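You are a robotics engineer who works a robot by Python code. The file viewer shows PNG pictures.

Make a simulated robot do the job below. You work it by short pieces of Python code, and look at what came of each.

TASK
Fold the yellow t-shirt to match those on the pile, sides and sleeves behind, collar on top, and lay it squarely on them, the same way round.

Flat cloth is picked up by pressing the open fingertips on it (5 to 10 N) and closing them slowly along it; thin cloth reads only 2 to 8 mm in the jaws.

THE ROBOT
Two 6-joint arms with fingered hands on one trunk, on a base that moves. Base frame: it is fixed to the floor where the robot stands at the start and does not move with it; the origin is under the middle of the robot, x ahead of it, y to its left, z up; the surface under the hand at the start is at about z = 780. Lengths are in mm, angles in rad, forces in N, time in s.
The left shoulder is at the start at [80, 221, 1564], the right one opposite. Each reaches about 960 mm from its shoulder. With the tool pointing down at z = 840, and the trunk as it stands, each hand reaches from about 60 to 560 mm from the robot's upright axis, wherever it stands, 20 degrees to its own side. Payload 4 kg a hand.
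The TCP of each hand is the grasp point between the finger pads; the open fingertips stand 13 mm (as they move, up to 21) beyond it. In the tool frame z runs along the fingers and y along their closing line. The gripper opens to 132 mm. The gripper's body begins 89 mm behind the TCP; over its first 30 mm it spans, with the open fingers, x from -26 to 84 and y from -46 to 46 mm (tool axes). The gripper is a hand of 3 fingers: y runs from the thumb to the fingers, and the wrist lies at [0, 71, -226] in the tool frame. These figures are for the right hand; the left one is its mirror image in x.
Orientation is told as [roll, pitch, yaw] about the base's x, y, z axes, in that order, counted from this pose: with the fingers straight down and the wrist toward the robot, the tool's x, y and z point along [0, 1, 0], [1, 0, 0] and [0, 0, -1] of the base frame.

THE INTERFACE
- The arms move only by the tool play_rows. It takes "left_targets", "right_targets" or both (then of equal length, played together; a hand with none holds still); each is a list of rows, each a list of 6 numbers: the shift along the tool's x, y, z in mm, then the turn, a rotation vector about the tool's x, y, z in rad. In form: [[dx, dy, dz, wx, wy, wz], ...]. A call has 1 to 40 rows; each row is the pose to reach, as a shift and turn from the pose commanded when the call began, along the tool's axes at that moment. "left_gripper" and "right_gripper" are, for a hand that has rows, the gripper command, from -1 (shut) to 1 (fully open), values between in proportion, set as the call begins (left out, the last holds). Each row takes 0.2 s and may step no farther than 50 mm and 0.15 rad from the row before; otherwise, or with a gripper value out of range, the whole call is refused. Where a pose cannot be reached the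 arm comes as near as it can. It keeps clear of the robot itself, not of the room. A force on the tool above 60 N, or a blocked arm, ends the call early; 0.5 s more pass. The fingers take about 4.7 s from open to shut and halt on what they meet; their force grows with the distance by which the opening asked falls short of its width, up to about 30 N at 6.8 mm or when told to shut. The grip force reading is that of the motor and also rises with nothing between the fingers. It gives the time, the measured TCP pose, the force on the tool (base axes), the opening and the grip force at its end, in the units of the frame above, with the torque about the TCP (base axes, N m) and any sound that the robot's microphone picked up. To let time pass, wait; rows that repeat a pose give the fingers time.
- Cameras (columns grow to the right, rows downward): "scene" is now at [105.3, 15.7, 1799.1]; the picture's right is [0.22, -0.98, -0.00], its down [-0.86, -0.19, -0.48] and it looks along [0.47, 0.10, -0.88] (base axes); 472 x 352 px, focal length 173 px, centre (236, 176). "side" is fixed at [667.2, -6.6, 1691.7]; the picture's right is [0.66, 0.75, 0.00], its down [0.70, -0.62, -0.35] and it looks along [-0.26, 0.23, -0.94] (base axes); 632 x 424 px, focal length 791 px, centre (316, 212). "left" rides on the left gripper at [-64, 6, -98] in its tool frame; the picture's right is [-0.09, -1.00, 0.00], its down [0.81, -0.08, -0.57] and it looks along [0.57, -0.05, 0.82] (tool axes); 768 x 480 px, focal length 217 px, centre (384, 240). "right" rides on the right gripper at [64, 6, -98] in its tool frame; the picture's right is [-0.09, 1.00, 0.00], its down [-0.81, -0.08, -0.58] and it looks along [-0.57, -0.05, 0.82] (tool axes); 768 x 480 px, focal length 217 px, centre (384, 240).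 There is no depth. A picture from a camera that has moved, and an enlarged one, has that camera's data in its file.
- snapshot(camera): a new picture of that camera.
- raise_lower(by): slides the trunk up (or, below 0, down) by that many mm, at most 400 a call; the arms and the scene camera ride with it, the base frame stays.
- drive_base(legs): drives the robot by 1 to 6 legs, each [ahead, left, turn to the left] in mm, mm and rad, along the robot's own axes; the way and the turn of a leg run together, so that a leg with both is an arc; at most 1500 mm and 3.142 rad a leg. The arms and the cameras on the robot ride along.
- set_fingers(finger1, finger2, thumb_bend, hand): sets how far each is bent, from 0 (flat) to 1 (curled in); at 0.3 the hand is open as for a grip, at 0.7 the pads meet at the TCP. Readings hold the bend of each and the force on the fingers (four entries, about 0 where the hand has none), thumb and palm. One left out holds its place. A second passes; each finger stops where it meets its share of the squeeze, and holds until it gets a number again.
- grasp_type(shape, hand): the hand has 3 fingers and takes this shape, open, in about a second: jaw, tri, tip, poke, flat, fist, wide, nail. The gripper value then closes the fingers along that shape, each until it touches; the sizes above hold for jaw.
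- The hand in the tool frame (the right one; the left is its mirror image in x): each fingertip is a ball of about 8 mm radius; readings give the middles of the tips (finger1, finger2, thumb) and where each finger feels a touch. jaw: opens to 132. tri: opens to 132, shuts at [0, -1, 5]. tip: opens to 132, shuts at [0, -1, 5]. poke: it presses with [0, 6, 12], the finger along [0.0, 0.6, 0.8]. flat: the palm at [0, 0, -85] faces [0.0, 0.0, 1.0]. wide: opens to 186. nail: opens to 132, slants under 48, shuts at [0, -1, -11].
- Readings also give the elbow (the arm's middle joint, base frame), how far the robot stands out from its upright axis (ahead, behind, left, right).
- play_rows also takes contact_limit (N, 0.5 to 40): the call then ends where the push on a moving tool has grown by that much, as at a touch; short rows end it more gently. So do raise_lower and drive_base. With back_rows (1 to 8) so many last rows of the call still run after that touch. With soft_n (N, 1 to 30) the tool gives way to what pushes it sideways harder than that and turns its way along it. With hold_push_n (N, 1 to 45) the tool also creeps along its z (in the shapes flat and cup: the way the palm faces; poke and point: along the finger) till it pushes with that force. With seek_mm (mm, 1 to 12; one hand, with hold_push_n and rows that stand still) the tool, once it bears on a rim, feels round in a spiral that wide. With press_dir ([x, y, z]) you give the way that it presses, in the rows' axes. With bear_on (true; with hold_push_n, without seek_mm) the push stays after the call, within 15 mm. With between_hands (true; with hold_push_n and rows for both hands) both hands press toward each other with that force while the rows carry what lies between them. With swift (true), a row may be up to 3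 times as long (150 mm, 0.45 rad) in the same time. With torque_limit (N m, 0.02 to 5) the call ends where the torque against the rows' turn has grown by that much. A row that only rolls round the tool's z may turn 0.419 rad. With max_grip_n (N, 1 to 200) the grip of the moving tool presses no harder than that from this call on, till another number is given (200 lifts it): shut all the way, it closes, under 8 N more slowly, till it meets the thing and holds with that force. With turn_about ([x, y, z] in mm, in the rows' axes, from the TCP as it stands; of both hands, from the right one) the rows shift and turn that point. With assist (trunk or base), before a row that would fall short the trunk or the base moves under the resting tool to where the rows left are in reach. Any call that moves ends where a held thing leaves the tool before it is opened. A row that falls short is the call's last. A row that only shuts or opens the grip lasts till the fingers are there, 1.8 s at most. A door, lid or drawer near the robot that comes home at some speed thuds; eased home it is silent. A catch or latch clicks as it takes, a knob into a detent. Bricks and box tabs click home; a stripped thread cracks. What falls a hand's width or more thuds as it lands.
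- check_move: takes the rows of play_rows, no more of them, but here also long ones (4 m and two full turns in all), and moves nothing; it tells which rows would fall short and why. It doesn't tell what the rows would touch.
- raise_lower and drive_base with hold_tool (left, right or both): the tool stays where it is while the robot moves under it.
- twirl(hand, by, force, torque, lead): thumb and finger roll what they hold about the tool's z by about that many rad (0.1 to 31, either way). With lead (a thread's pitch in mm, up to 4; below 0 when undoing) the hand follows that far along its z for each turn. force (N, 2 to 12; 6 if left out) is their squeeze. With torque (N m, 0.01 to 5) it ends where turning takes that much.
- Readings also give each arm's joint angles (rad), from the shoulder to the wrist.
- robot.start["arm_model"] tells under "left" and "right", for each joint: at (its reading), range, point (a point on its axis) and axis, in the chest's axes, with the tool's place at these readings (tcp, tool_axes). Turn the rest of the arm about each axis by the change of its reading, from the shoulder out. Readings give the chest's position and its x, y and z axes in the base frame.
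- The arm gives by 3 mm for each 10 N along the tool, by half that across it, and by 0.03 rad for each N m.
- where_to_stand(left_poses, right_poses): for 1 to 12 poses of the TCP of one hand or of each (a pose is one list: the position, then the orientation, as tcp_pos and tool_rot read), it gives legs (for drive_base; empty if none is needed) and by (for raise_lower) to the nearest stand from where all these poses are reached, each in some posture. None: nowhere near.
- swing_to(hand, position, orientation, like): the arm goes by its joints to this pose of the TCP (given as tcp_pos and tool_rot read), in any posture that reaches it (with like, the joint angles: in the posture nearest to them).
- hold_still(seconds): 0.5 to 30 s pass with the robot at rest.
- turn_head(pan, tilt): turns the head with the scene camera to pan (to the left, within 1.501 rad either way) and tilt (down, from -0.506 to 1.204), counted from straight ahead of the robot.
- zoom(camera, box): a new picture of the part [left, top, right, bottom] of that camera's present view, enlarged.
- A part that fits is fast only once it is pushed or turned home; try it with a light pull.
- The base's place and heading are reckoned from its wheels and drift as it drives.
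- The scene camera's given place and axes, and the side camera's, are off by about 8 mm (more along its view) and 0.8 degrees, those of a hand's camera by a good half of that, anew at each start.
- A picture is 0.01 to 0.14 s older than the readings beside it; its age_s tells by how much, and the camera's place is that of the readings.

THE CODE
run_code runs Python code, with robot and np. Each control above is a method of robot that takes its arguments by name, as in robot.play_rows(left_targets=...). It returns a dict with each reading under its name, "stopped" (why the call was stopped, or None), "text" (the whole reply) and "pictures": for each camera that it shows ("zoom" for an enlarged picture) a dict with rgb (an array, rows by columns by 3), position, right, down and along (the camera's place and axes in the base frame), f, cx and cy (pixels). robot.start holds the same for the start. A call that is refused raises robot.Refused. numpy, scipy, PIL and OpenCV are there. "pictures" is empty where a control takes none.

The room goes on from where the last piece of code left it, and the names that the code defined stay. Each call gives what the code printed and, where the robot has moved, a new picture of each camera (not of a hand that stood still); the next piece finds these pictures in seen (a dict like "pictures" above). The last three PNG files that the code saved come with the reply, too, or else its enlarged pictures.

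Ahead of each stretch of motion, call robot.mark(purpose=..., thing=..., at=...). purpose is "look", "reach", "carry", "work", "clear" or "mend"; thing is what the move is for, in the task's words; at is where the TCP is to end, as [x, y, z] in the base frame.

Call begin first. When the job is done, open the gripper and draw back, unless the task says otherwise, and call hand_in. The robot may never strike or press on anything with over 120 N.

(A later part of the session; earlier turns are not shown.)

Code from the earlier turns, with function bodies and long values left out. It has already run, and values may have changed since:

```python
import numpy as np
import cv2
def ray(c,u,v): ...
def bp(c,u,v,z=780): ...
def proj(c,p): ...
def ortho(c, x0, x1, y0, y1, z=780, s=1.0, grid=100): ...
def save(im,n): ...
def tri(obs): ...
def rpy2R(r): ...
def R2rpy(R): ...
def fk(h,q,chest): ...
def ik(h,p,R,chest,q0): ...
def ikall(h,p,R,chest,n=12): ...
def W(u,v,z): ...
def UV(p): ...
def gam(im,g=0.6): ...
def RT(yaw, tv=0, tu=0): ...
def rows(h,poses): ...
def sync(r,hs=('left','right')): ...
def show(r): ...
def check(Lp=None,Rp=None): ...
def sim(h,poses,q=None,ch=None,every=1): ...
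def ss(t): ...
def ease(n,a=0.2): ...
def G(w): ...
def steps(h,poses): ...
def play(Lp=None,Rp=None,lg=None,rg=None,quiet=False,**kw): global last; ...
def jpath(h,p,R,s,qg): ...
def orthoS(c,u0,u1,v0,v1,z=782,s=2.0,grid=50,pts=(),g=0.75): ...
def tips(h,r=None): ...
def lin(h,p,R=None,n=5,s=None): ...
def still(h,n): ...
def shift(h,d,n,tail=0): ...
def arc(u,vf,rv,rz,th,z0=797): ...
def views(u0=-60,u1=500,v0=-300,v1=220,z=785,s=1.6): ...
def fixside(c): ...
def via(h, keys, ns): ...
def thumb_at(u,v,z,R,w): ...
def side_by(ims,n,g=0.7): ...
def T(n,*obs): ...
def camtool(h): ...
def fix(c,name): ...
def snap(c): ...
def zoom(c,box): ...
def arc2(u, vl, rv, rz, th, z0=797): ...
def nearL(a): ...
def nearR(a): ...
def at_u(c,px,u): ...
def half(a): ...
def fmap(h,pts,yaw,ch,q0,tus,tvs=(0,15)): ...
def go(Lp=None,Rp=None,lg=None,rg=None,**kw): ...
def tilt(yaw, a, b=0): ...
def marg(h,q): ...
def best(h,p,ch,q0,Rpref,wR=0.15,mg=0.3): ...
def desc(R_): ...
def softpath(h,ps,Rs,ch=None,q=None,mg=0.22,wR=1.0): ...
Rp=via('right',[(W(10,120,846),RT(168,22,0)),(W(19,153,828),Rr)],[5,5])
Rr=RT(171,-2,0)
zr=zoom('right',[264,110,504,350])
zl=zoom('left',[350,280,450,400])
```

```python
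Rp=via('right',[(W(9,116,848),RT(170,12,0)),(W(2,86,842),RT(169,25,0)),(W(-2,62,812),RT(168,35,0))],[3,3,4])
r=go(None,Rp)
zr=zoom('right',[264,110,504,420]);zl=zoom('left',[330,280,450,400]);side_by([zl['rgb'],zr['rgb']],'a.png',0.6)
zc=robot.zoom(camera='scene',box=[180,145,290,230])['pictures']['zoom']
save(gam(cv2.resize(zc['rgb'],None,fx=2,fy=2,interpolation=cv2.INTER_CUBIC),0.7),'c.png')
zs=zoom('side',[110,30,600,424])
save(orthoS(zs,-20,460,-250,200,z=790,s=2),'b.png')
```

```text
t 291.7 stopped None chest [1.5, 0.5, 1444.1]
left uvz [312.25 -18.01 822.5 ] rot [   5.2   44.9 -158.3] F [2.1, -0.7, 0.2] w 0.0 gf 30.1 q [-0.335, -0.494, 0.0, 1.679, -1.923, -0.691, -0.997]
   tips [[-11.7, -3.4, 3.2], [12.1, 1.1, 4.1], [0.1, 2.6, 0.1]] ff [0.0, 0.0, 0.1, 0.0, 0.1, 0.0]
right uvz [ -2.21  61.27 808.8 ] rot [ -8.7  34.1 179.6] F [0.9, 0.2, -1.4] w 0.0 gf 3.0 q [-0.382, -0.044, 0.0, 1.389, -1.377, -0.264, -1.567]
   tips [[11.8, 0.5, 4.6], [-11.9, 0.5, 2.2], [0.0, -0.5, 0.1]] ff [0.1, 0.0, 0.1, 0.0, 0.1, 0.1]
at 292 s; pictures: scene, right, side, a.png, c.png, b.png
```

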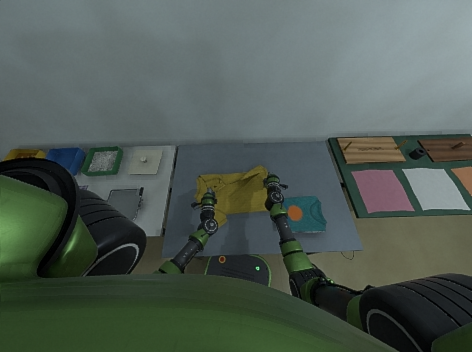

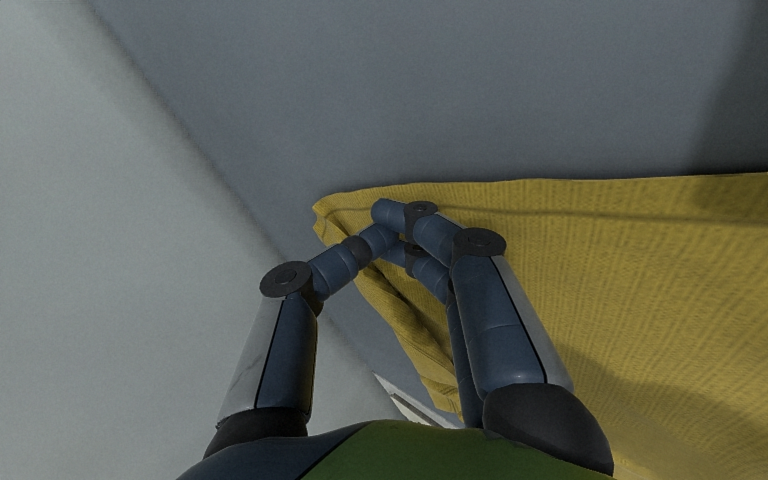

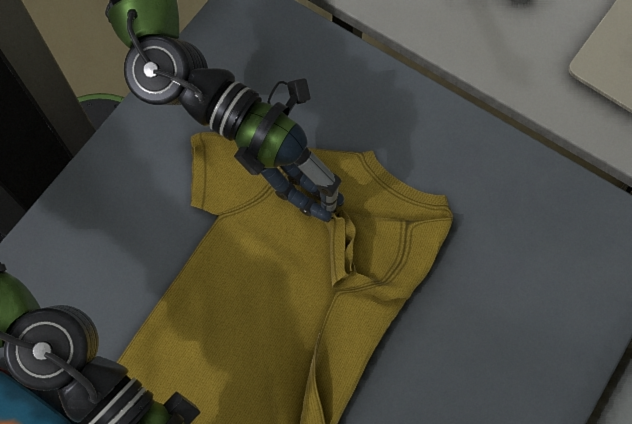

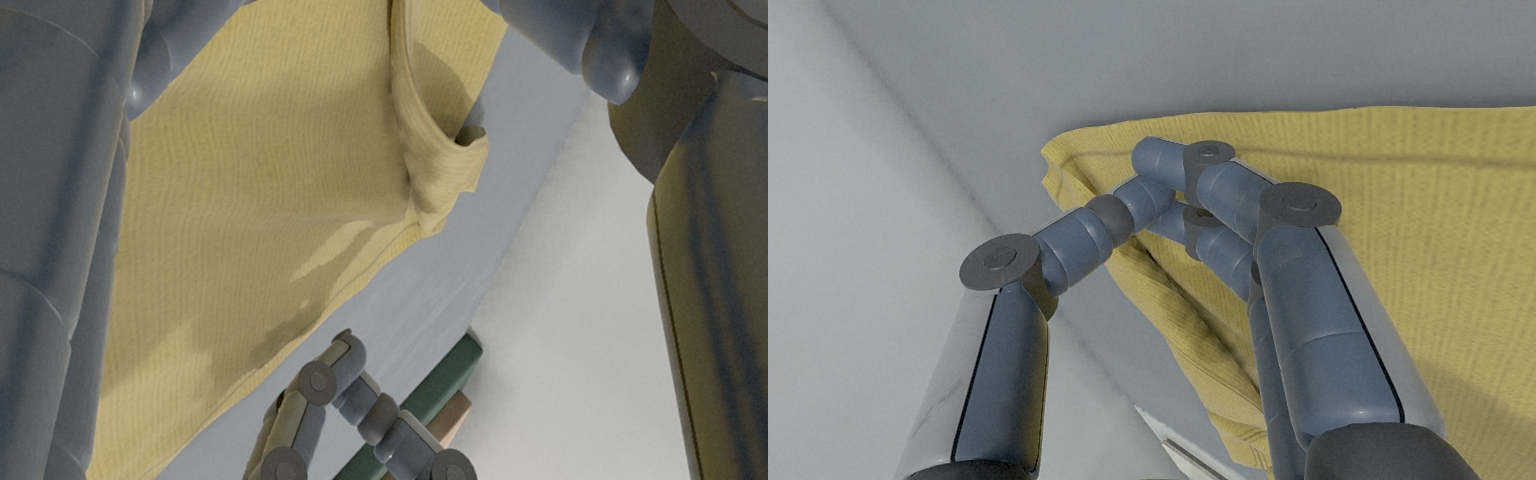

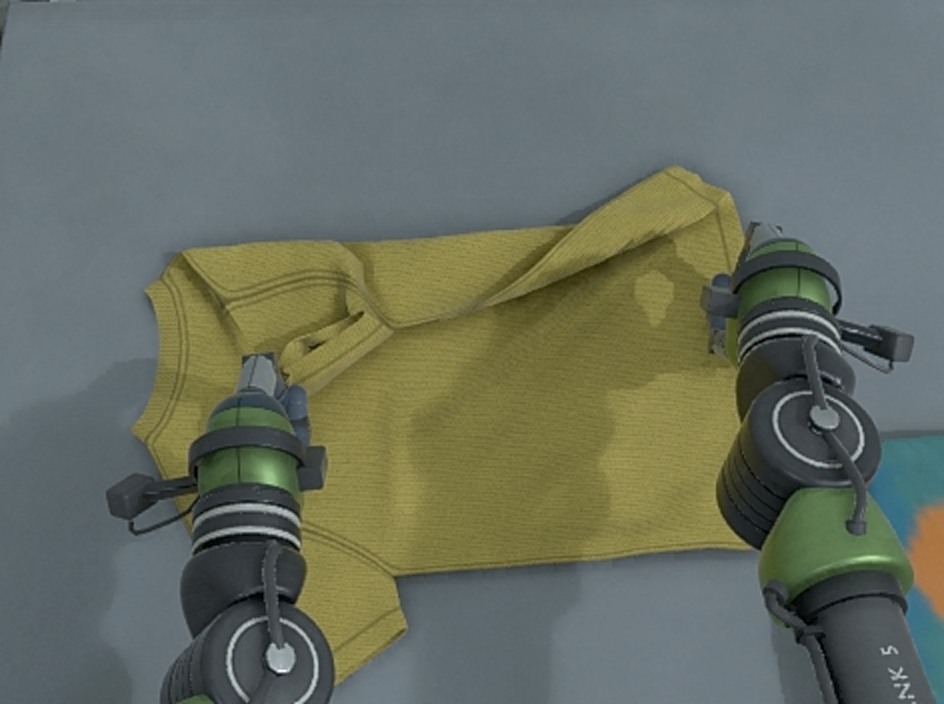

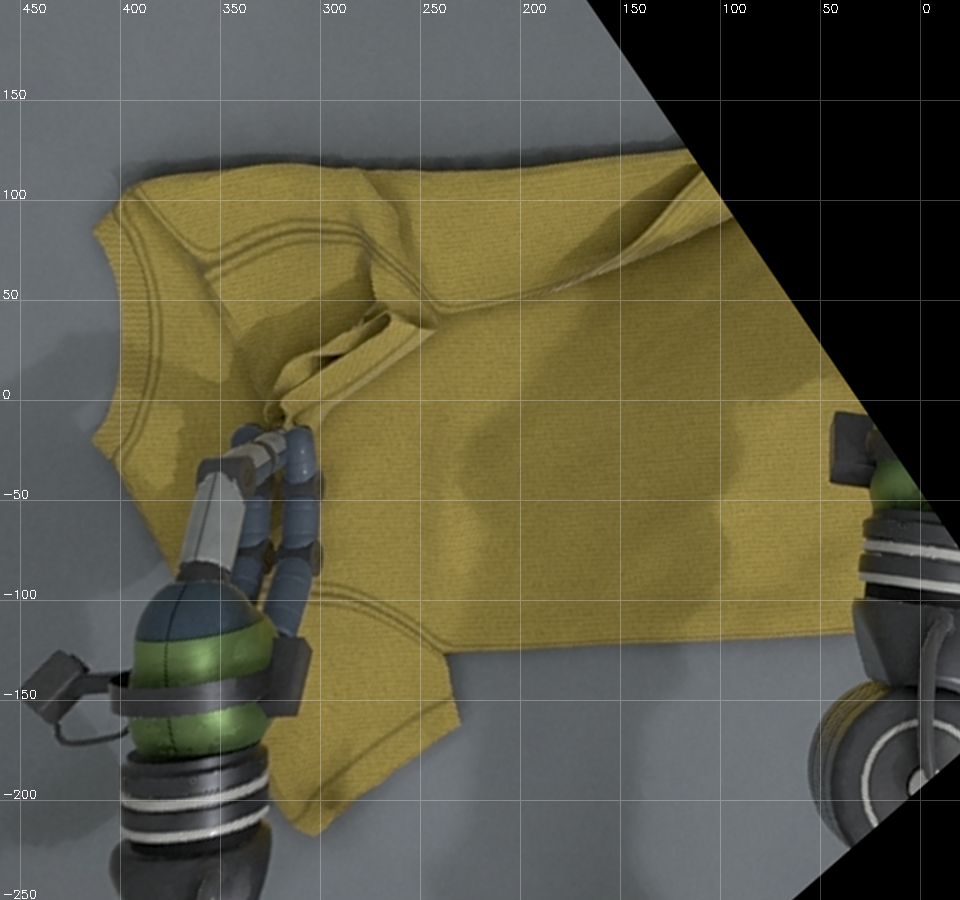

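```python
robot.mark(purpose='mend',thing='yellow t-shirt, far hem corner',at=list(map(float,W(20,145,796))))
Rr=RT(176,-2,0)
Rp=via('right',[(W(6,105,842),RT(171,18,0)),(W(16,146,830),Rr)],[5,5])
r=go(None,Rp,None,G(27))
zr=zoom('right',[264,110,504,350]);save(orthoS(zr,-40,80,90,200,z=786,s=6,grid=10),'a.png')
zl=zoom('left',[350,280,450,400]);save(gam(np.hstack([zl['rgb'],zr['rgb']]),0.6),'b.png')
```

```text
t 294.3 stopped None chest [2.6, 0.8, 1444.1]
left uvz [312.44 -17.97 822.5 ] rot [   5.2   44.9 -158.3] F [2.2, -0.8, 0.4] w 0.0 gf 30.2 q [-0.337, -0.496, 0.0, 1.681, -1.923, -0.695, -0.997]
   tips [[-11.7, -3.4, 3.2], [12.1, 1.1, 4.1], [0.1, 2.6, 0.1]] ff [0.1, 0.1, 0.0, 0.0, 0.0, 0.0]
right uvz [ 15.87 144.34 827.2 ] rot [  -0.3   -2.  -169.6] F [-0.6, -0.4, -0.2] w 28.9 gf 0.1 q [-0.347, 0.511, 0.0, 0.935, -0.138, -0.794, -2.911]
   tips [[11.0, 21.3, 4.8], [-12.1, 21.9, 5.1], [-0.2, -23.7, 4.3]] ff [0.0, 0.0, 0.0, 0.0, 0.0, 0.0]
at 294 s; pictures: scene, right, side, a.png, b.png
```

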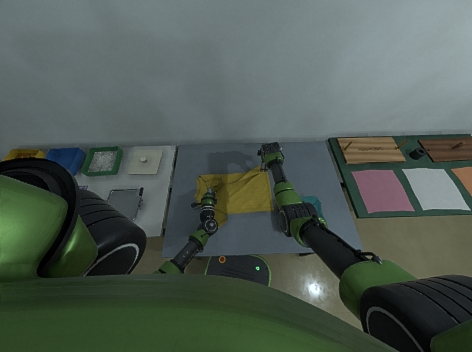

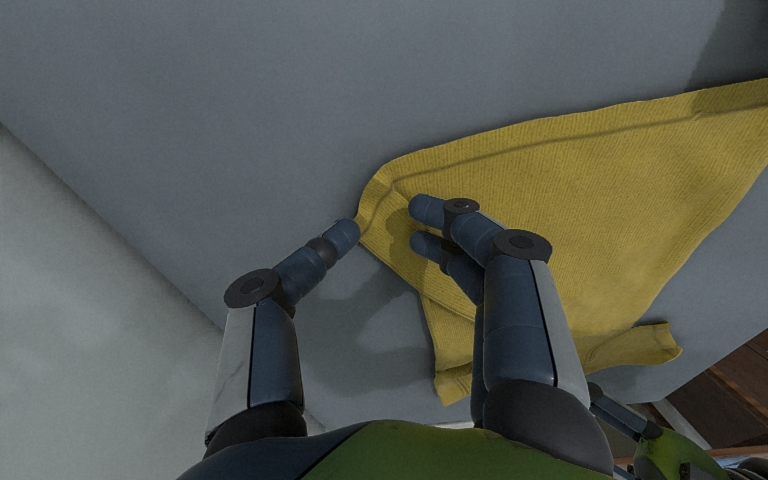

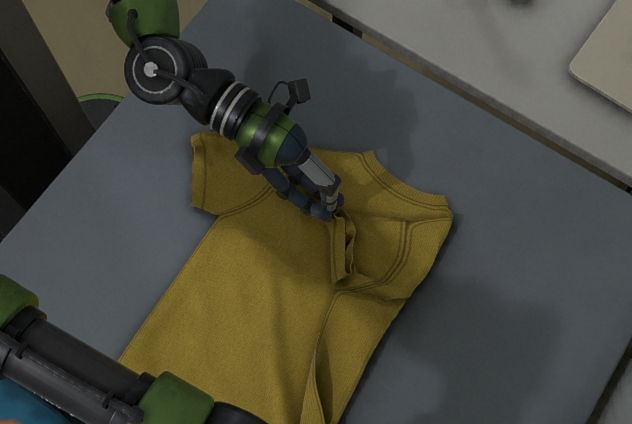

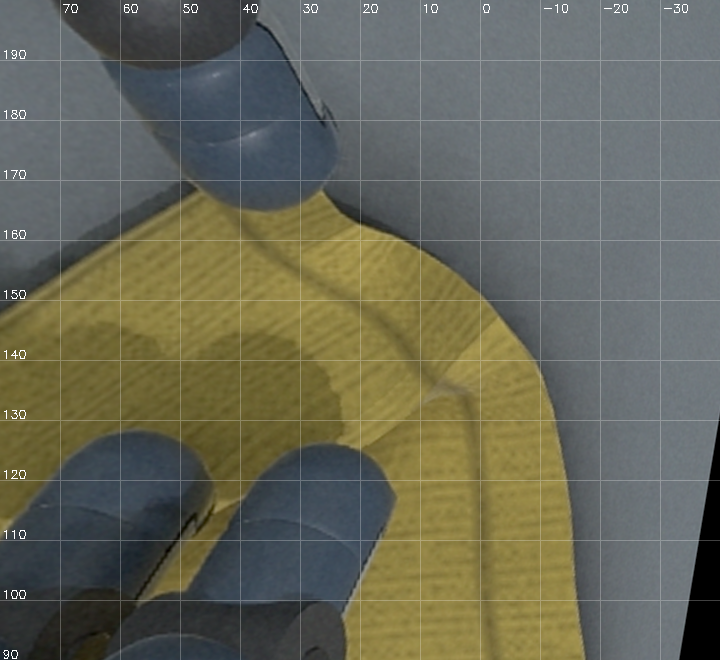

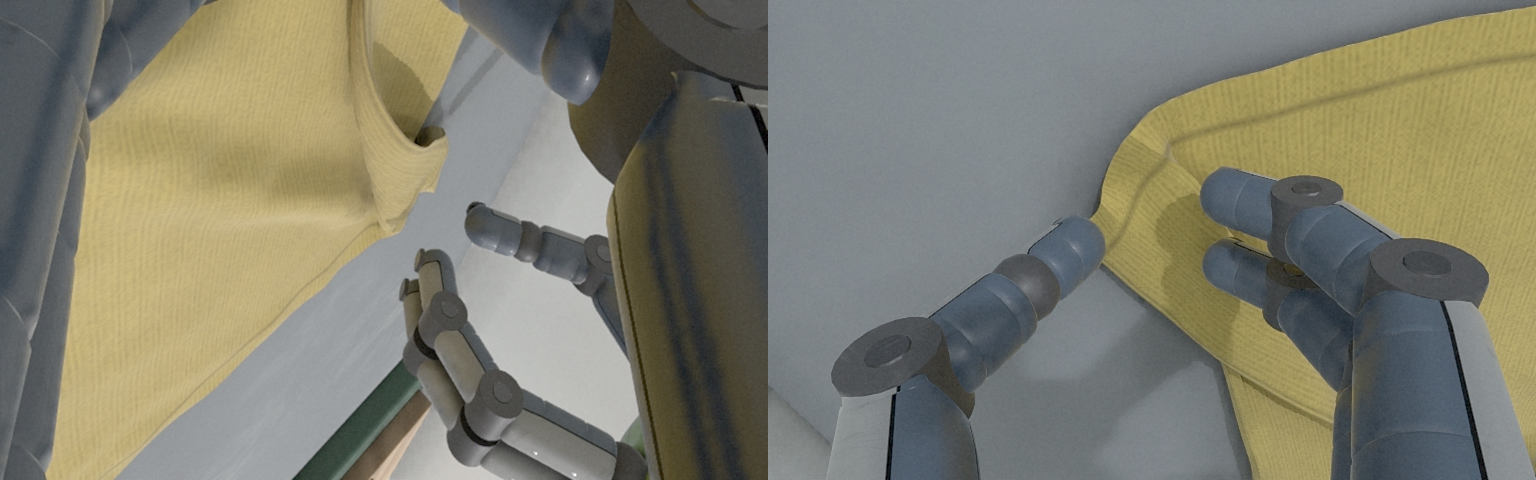

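```python
robot.mark(purpose='mend',thing='yellow t-shirt, far side eased open',at=list(map(float,W(314,215,895))))
Lp=via('left',[(W(314,30,897),RT(-175,35,0)),(W(314,120,930),RT(-175,20,0)),(W(314,218,893),RT(-175,6,0))],[4,4,5])
Rp=lin('right',W(6,170,850),RT(174,-2,0),13,s=np.r_[ease(5,0.3),np.ones(8)])
r=go(Lp,Rp)
zr=zoom('right',[264,110,504,350]);save(orthoS(zr,-40,80,110,220,z=785,s=6,grid=10),'a.png')
zs=zoom('side',[110,30,600,424])
save(orthoS(zs,-20,460,-250,260,z=786,s=1.8),'b.png')
zc=robot.zoom(camera='scene',box=[170,130,310,240])['pictures']['zoom']
save(gam(cv2.resize(zc['rgb'],None,fx=2,fy=2,interpolation=cv2.INTER_CUBIC),0.7),'c.png')
```

```text
t 297.6 stopped None chest [4.4, 0.9, 1444.1]
left uvz [314.2  217.66 893.9 ] rot [   0.6    6.1 -160.4] F [1.3, -0.5, -0.2] w 0.0 gf 29.9 q [0.073, 0.293, 0.0, 1.436, -0.227, -0.951, -2.813]
   tips [[-11.7, -3.4, 3.2], [12.1, 1.1, 4.1], [0.1, 2.6, 0.1]] ff [0.0, 0.0, 0.0, 0.0, 0.0, 0.0]
right uvz [  5.85 169.25 846.7 ] rot [  -0.2   -2.2 -171.5] F [-0.2, -0.7, -0.1] w 28.9 gf 0.0 q [-0.33, 0.588, 0.0, 0.869, -0.15, -0.808, -2.892]
   tips [[11.0, 21.3, 4.8], [-12.1, 21.9, 5.1], [-0.2, -23.7, 4.3]] ff [0.1, 0.0, 0.0, 0.1, 0.0, 0.0]
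at 298 s; pictures: scene, right, left, side, a.png, b.png, c.png
```

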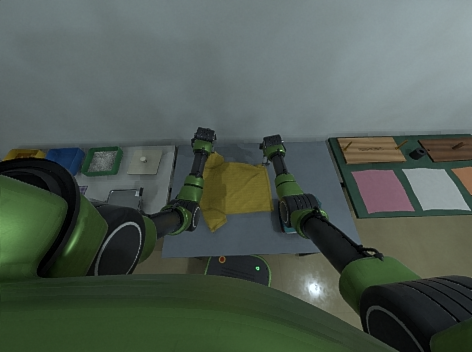

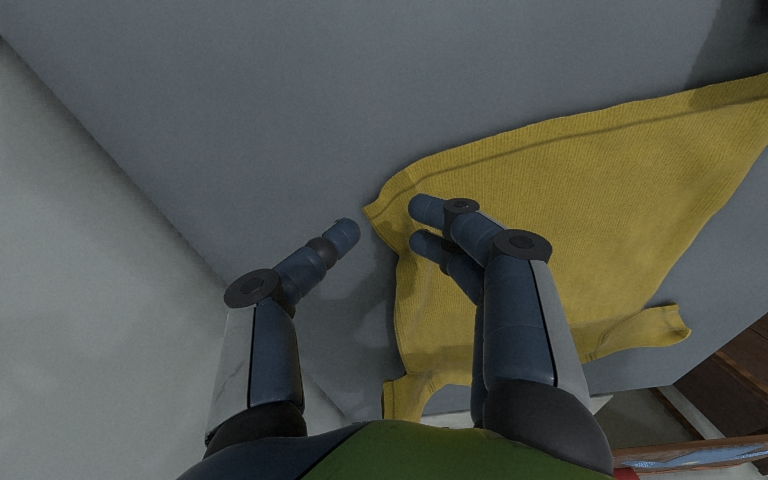

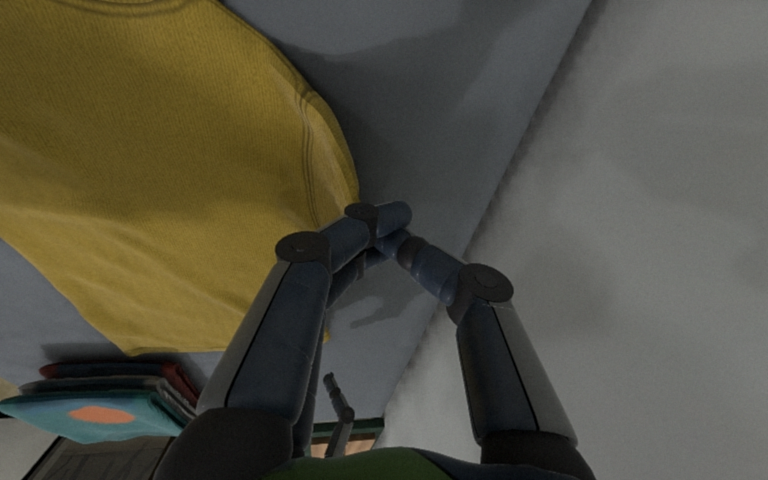

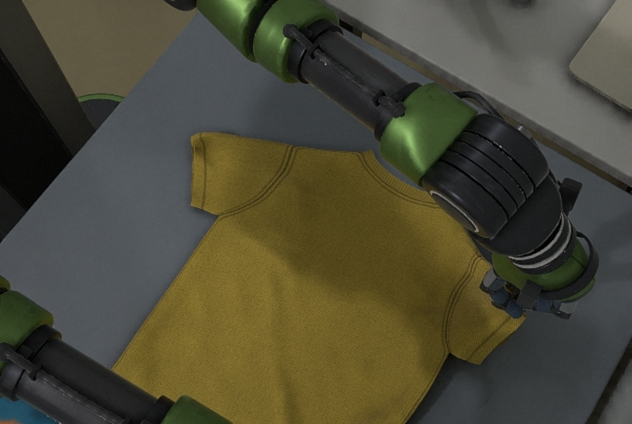

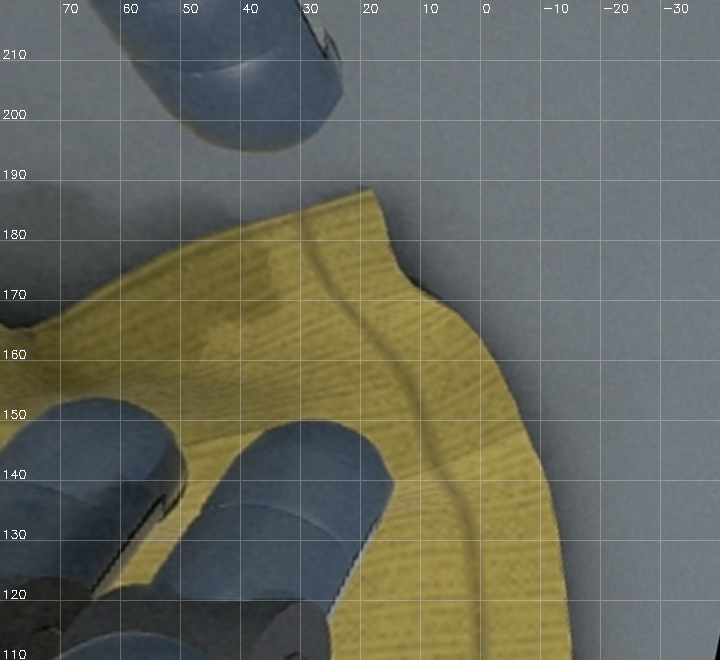

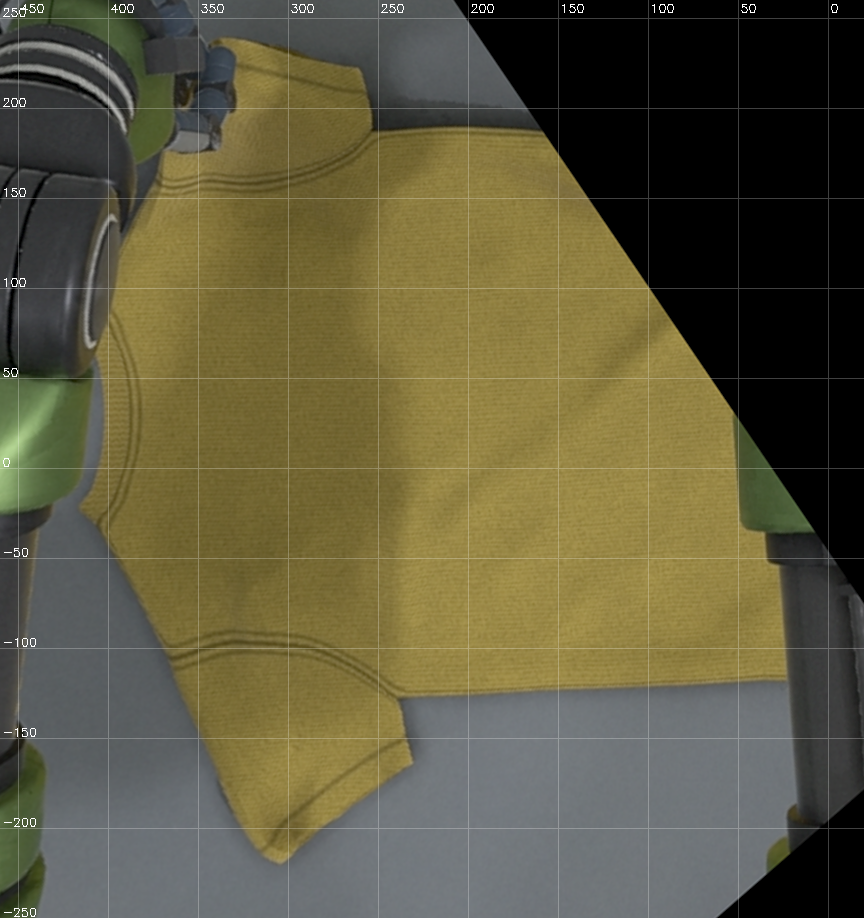

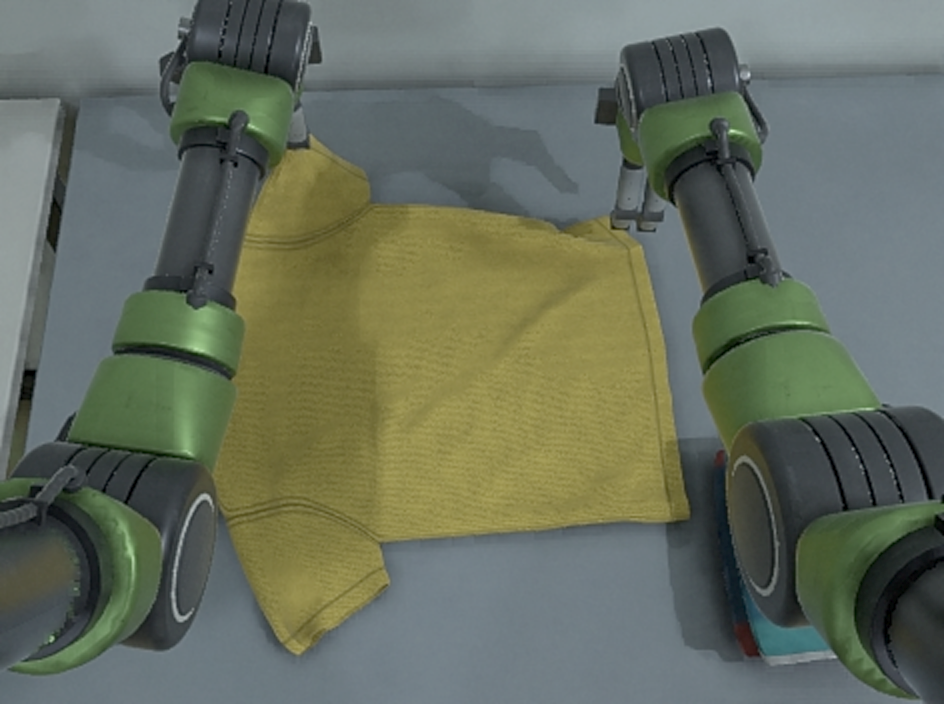

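```python
robot.mark(purpose='mend',thing='yellow t-shirt, far hem corner',at=list(map(float,W(28,161,796))))
Rr=RT(178,-2,0)
r=go(None,via('right',[(W(28,162,820),Rr),(W(28,162,802),Rr)],[3,3]),None,G(24),quiet=True)
r=play(None,still('right',5),hold_push_n=7);print(tips('right'))
zr=zoom('right',[284,130,484,330]);a=zr['rgb']
r=play(None,still('right',7),None,-1,hold_push_n=7,max_grip_n=12);print(tips('right'))
zr=zoom('right',[284,130,484,330]);b=zr['rgb']
r=go(None,lin('right',W(18,155,822),RT(175,3,0),3))
zr=zoom('right',[284,130,484,330]);zl=zoom('left',[280,320,400,440])
save(gam(np.vstack([np.hstack([a,b]),np.hstack([zr['rgb'],zl['rgb']])]),0.6),'a.png')
```

```text
t 301.3 stopped None chest [3.6, 0.8, 1444.2]
left uvz [313.52 217.49 893.8 ] rot [   0.6    6.1 -160.4] F [1.2, -0.6, 0.1] w 0.0 gf 30.3 q [0.073, 0.295, 0.0, 1.433, -0.229, -0.949, -2.812]
   tips [[-11.7, -3.4, 3.2], [12.1, 1.1, 4.1], [0.1, 2.6, 0.1]] ff [0.0, 0.0, 0.0, 0.0, 0.0, 0.0]
right uvz [ 28.02 161.96 795.4 ] rot [  -0.2   -1.8 -167.8] F [0.1, -1.1, 7.2] w 25.1 gf 0.0 q [-0.363, 0.644, 0.0, 0.611, -0.162, -0.597, -2.885]
   tips [[11.5, 20.5, 5.0], [-12.2, 20.7, 4.7], [0.0, -19.8, 2.8]] ff [0.0, 0.0, 0.0, 0.0, 0.1, 0.1]
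[[ 17.27 140.92 791.  ]
 [ 40.96 141.57 791.38]
 [ 27.33 181.65 791.99]]
t 304.3 stopped None chest [3.6, 1.0, 1444.1]
left uvz [313.74 217.44 893.9 ] rot [   0.6    6.1 -160.4] F [1.2, -0.7, -0.4] w 0.0 gf 30.3 q [0.073, 0.293, 0.0, 1.435, -0.229, -0.949, -2.812]
   tips [[-11.7, -3.4, 3.2], [12.1, 1.1, 4.1], [0.1, 2.6, 0.1]] ff [0.0, 0.0, 0.0, 0.1, 0.0, 0.0]
right uvz [ 27.94 161.84 796.3 ] rot [  -0.2   -1.9 -167.8] F [0.2, 0.3, 6.8] w 0.0 gf 12.6 q [-0.363, 0.642, 0.0, 0.616, -0.159, -0.602, -2.89]
   tips [[12.2, 4.6, 6.2], [-12.6, 5.0, 5.1], [-0.2, -6.6, 3.8]] ff [0.0, 0.0, 0.0, 0.0, 0.0, 0.0]
[[ 15.94 156.61 790.22]
 [ 40.73 157.12 791.41]
 [ 27.93 168.31 792.28]]
t 305.5 stopped None chest [4.6, 1.0, 1444.1]
left uvz [313.61 217.93 893.6 ] rot [   0.6    6.1 -160.4] F [1.1, 0.1, 0.0] w 0.0 gf 29.9 q [0.073, 0.293, 0.0, 1.435, -0.229, -0.949, -2.812]
   tips [[-11.7, -3.4, 3.2], [12.1, 1.1, 4.1], [0.1, 2.6, 0.1]] ff [0.0, 0.1, 0.1, 0.0, 0.1, 0.1]
right uvz [ 17.49 153.83 818.  ] rot [  -0.3    2.9 -170.4] F [0.2, 0.1, 0.0] w 0.0 gf 11.7 q [-0.356, 0.485, 0.0, 0.935, -0.195, -0.688, -2.848]
   tips [[12.2, 4.6, 6.2], [-12.6, 5.0, 5.1], [0.1, -6.6, 3.8]] ff [0.0, 0.0, 0.0, 0.0, 0.1, 0.0]
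at 307 s; pictures: scene, right, side, a.png
```

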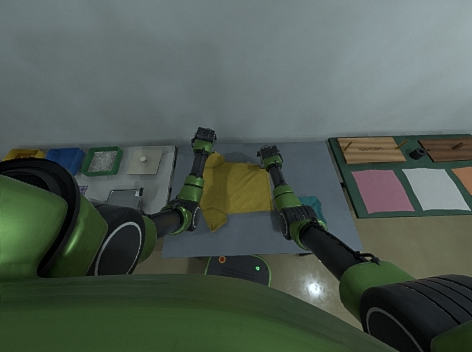

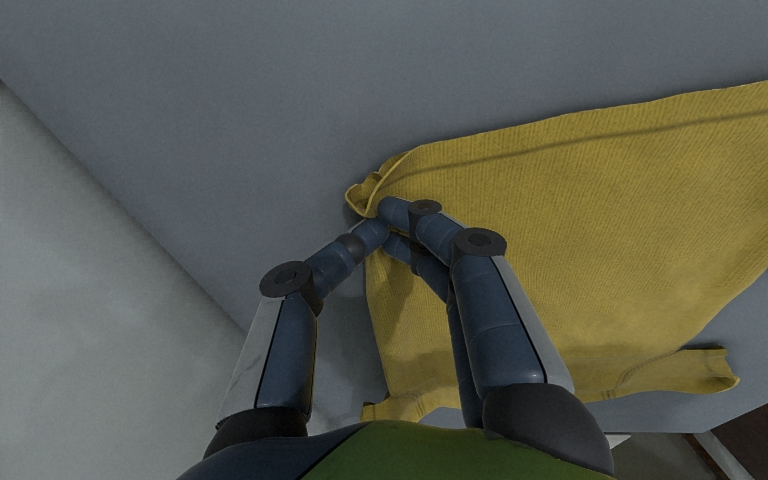

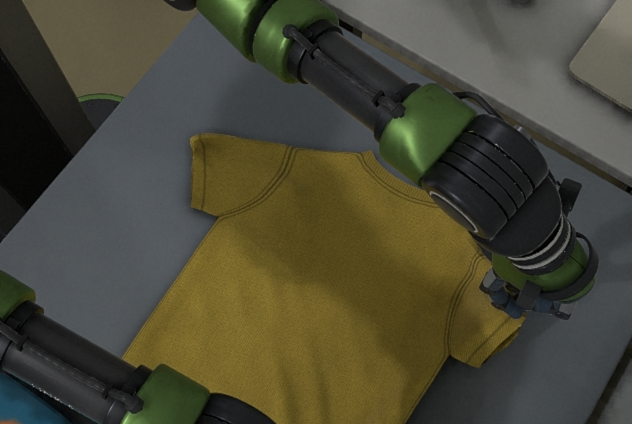

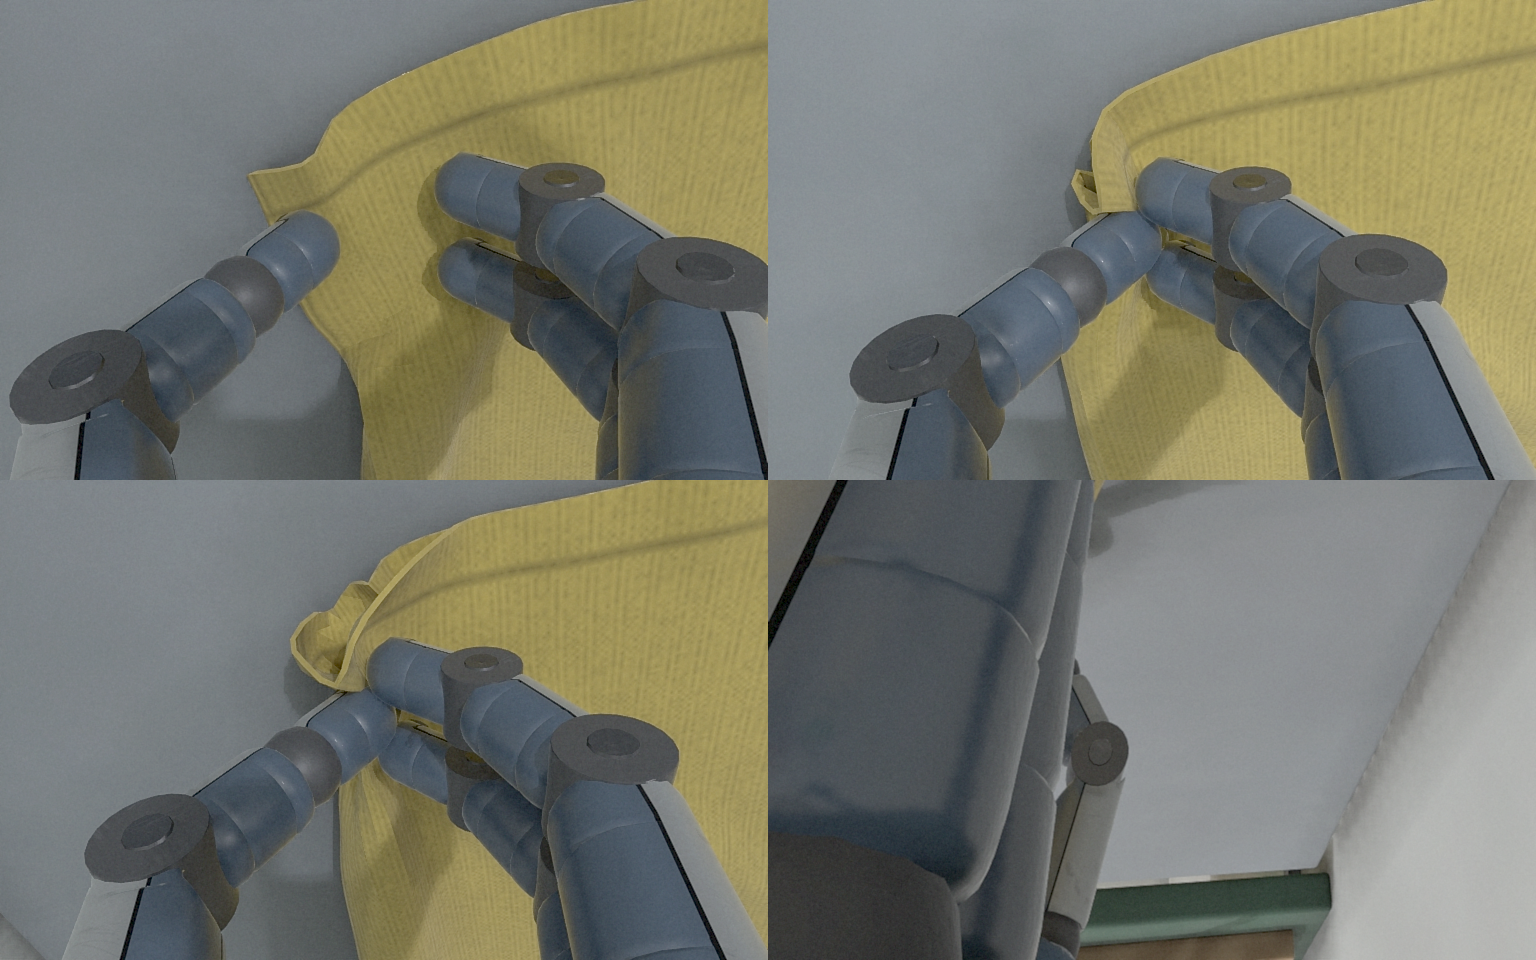

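```python
robot.mark(purpose='work',thing='yellow t-shirt, far side and sleeve folded behind',at=list(map(float,W(2,70,814))))
Lp=via('left',[(W(315,125,928),RT(-175,18,0)),(W(317,38,895),RT(-175,35,0)),(W(318,-7,822),RT(-175,45,0))],[6,5,5])
Rp=via('right',[(W(9,124,846),RT(172,15,0)),(W(4,94,840),RT(170,28,0)),(W(2,72,817),RT(169,40,0))],[6,5,5])
r=go(Lp,Rp)
zs=zoom('side',[110,30,600,424])
save(orthoS(zs,-20,460,-250,200,z=790,s=2),'b.png')
zr=zoom('right',[264,110,504,420]);zl=zoom('left',[330,280,450,400]);side_by([zl['rgb'],zr['rgb']],'a.png',0.6)
zc=robot.zoom(camera='scene',box=[180,145,290,230])['pictures']['zoom']
save(gam(cv2.resize(zc['rgb'],None,fx=2,fy=2,interpolation=cv2.INTER_CUBIC),0.7),'c.png')
```

```text
t 311.3 stopped None chest [1.4, 0.4, 1444.1]
left uvz [316.27  -7.4  822.7 ] rot [   4.9   44.9 -158.4] F [2.5, -0.2, -0.1] w 0.0 gf 30.0 q [-0.281, -0.476, 0.0, 1.67, -1.955, -0.644, -0.984]
   tips [[-11.7, -3.4, 3.2], [12.1, 1.1, 4.1], [0.1, 2.6, 0.1]] ff [0.0, 0.1, 0.1, 0.0, 0.0, 0.1]
right uvz [  2.54  71.45 817.5 ] rot [ -9.1  39.2 179.7] F [0.5, 0.5, -1.6] w 0.0 gf 11.7 q [-0.401, -0.038, 0.0, 1.356, -1.799, -0.286, -1.155]
   tips [[12.2, 4.6, 6.2], [-12.6, 5.0, 5.1], [0.1, -6.6, 3.8]] ff [0.1, 0.0, 0.0, 0.0, 0.0, 0.0]
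at 311 s; pictures: scene, right, left, side, b.png, a.png, c.png
```

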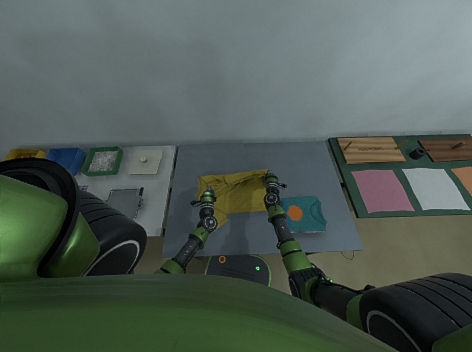

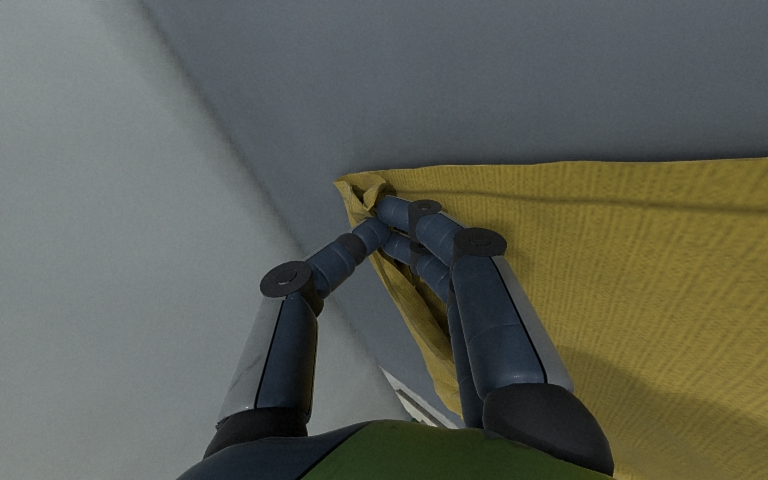

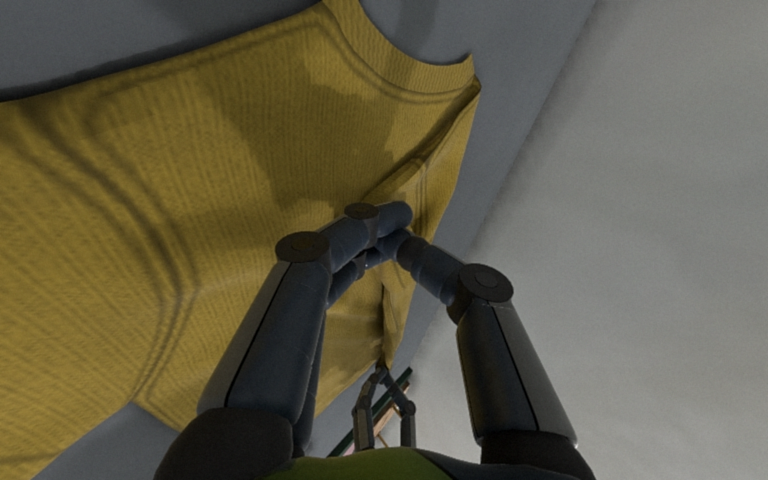

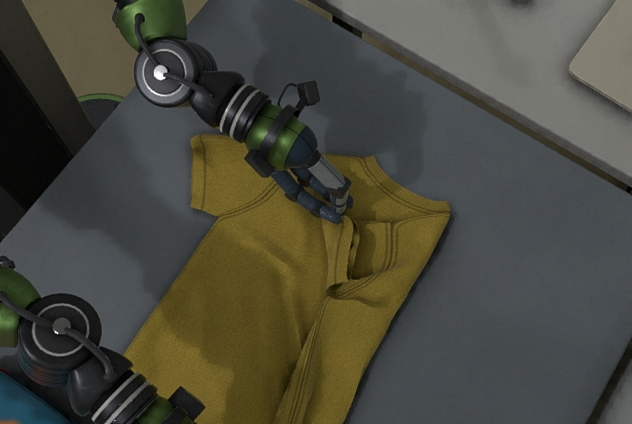

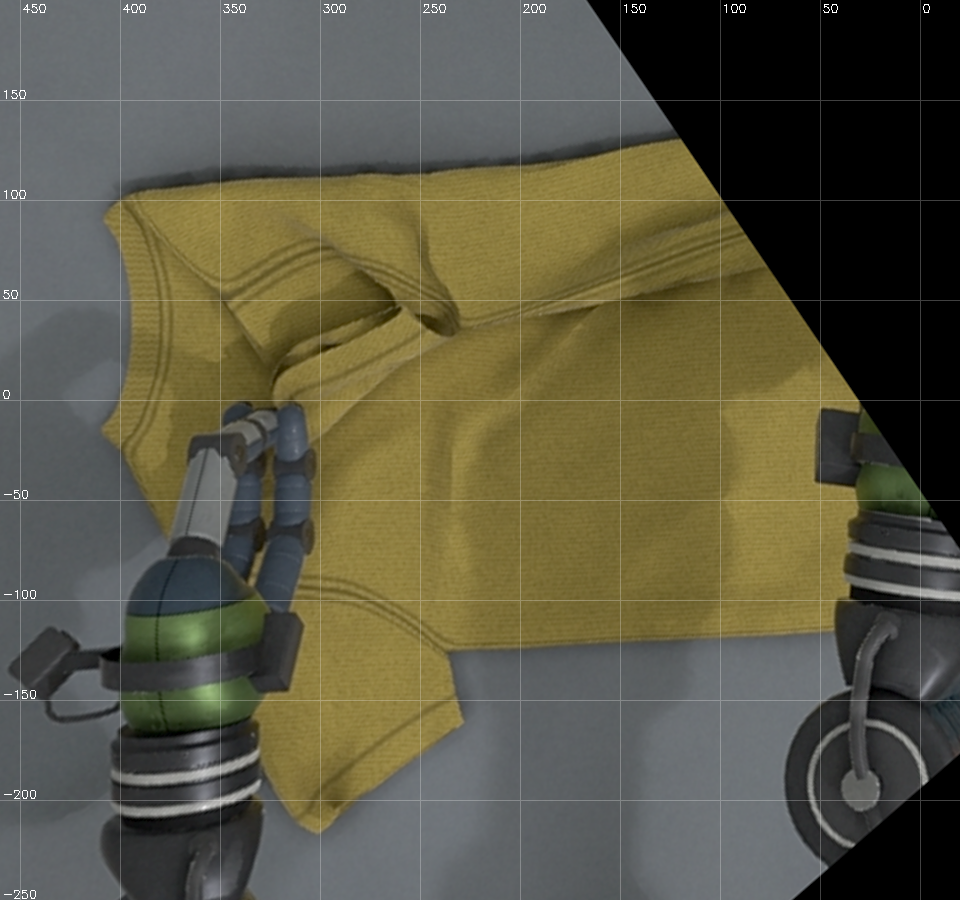

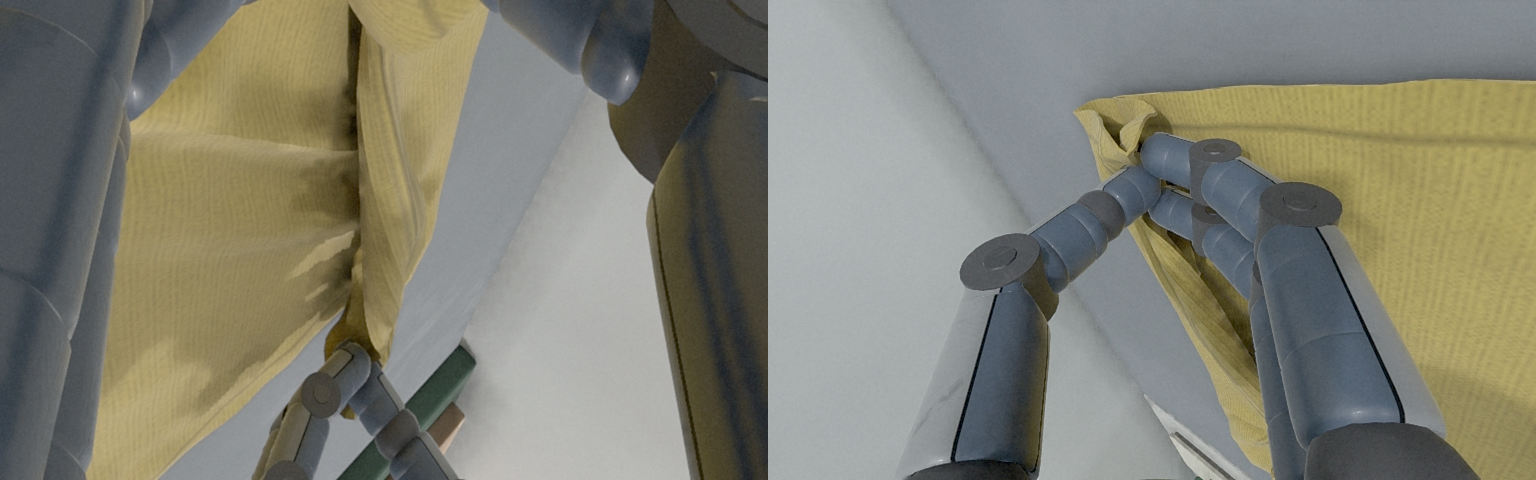

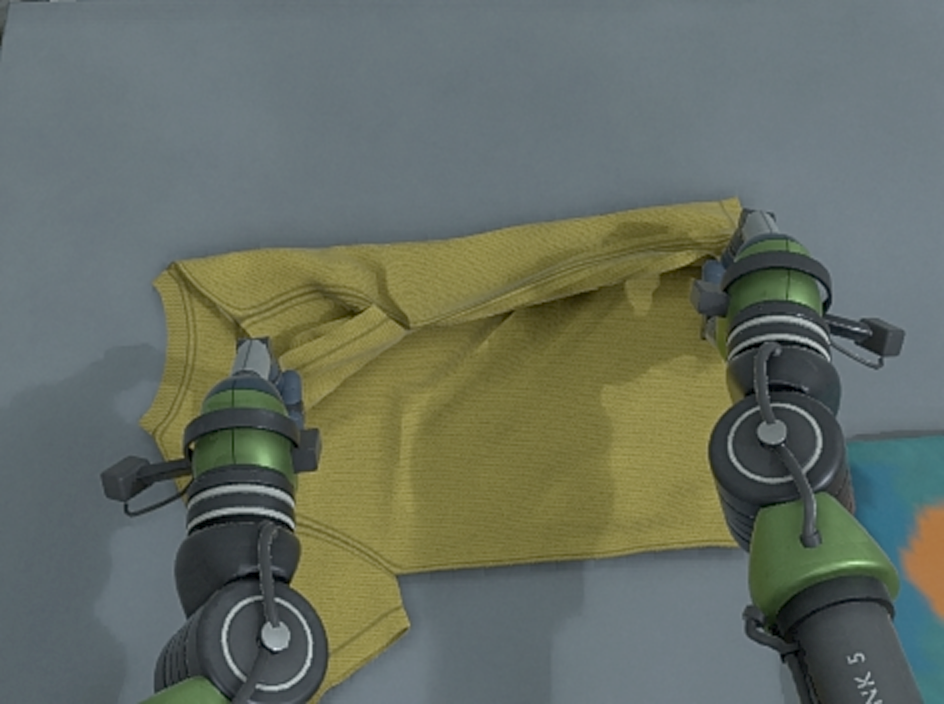

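```python
robot.mark(purpose='mend',thing='yellow t-shirt, far side laid wider',at=list(map(float,W(324,-4,822))))
Lp=via('left',[(W(318,55,898),RT(-175,32,0)),(W(319,165,915),RT(-175,14,0))],[4,6])
Rp=via('right',[(W(14,84,828),RT(170,32,0)),(W(17,108,840),RT(171,20,0))],[4,6])
r=go(Lp,Rp,quiet=True)
Lp=via('left',[(W(321,120,922),RT(-175,22,0)),(W(323,45,892),RT(-175,35,0)),(W(324,-4,822),RT(-175,45,0))],[3,5,5])
Rp=via('right',[(W(17,100,838),RT(171,24,0)),(W(17,82,832),RT(170,32,0)),(W(17,66,816),RT(169,40,0))],[3,5,5])
r=go(Lp,Rp)
zs=zoom('side',[110,30,600,424])
save(orthoS(zs,-20,460,-250,200,z=790,s=2),'b.png')
zr=zoom('right',[264,110,504,420]);zl=zoom('left',[330,280,450,400]);side_by([zl['rgb'],zr['rgb']],'a.png',0.6)
zc=robot.zoom(camera='scene',box=[180,145,290,230])['pictures']['zoom']
save(gam(cv2.resize(zc['rgb'],None,fx=2,fy=2,interpolation=cv2.INTER_CUBIC),0.7),'c.png')
```

```text
t 318.6 stopped None chest [1.5, 0.5, 1444.1]
left uvz [322.08  -4.28 822.6 ] rot [   4.9   44.8 -158.4] F [2.3, -0.1, 0.3] w 1.1 gf 3.3 q [-0.243, -0.476, 0.0, 1.672, -1.984, -0.609, -0.963]
   tips [[-12.0, -2.3, 1.8], [12.1, 4.2, 4.6], [0.0, -3.6, -0.8]] ff [0.0, 0.1, 0.1, 0.0, 0.0, 0.0]
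right uvz [ 17.67  66.3  815.9 ] rot [ -8.9  39.2 179.9] F [1.0, 0.2, -1.4] w 0.0 gf 11.8 q [-0.447, -0.044, 0.0, 1.358, -1.766, -0.33, -1.182]
   tips [[12.2, 4.6, 6.2], [-12.6, 5.0, 5.1], [0.1, -6.6, 3.8]] ff [0.0, 0.1, 0.0, 0.1, 0.1, 0.0]
at 321 s; pictures: scene, right, left, side, b.png, a.png, c.png
```

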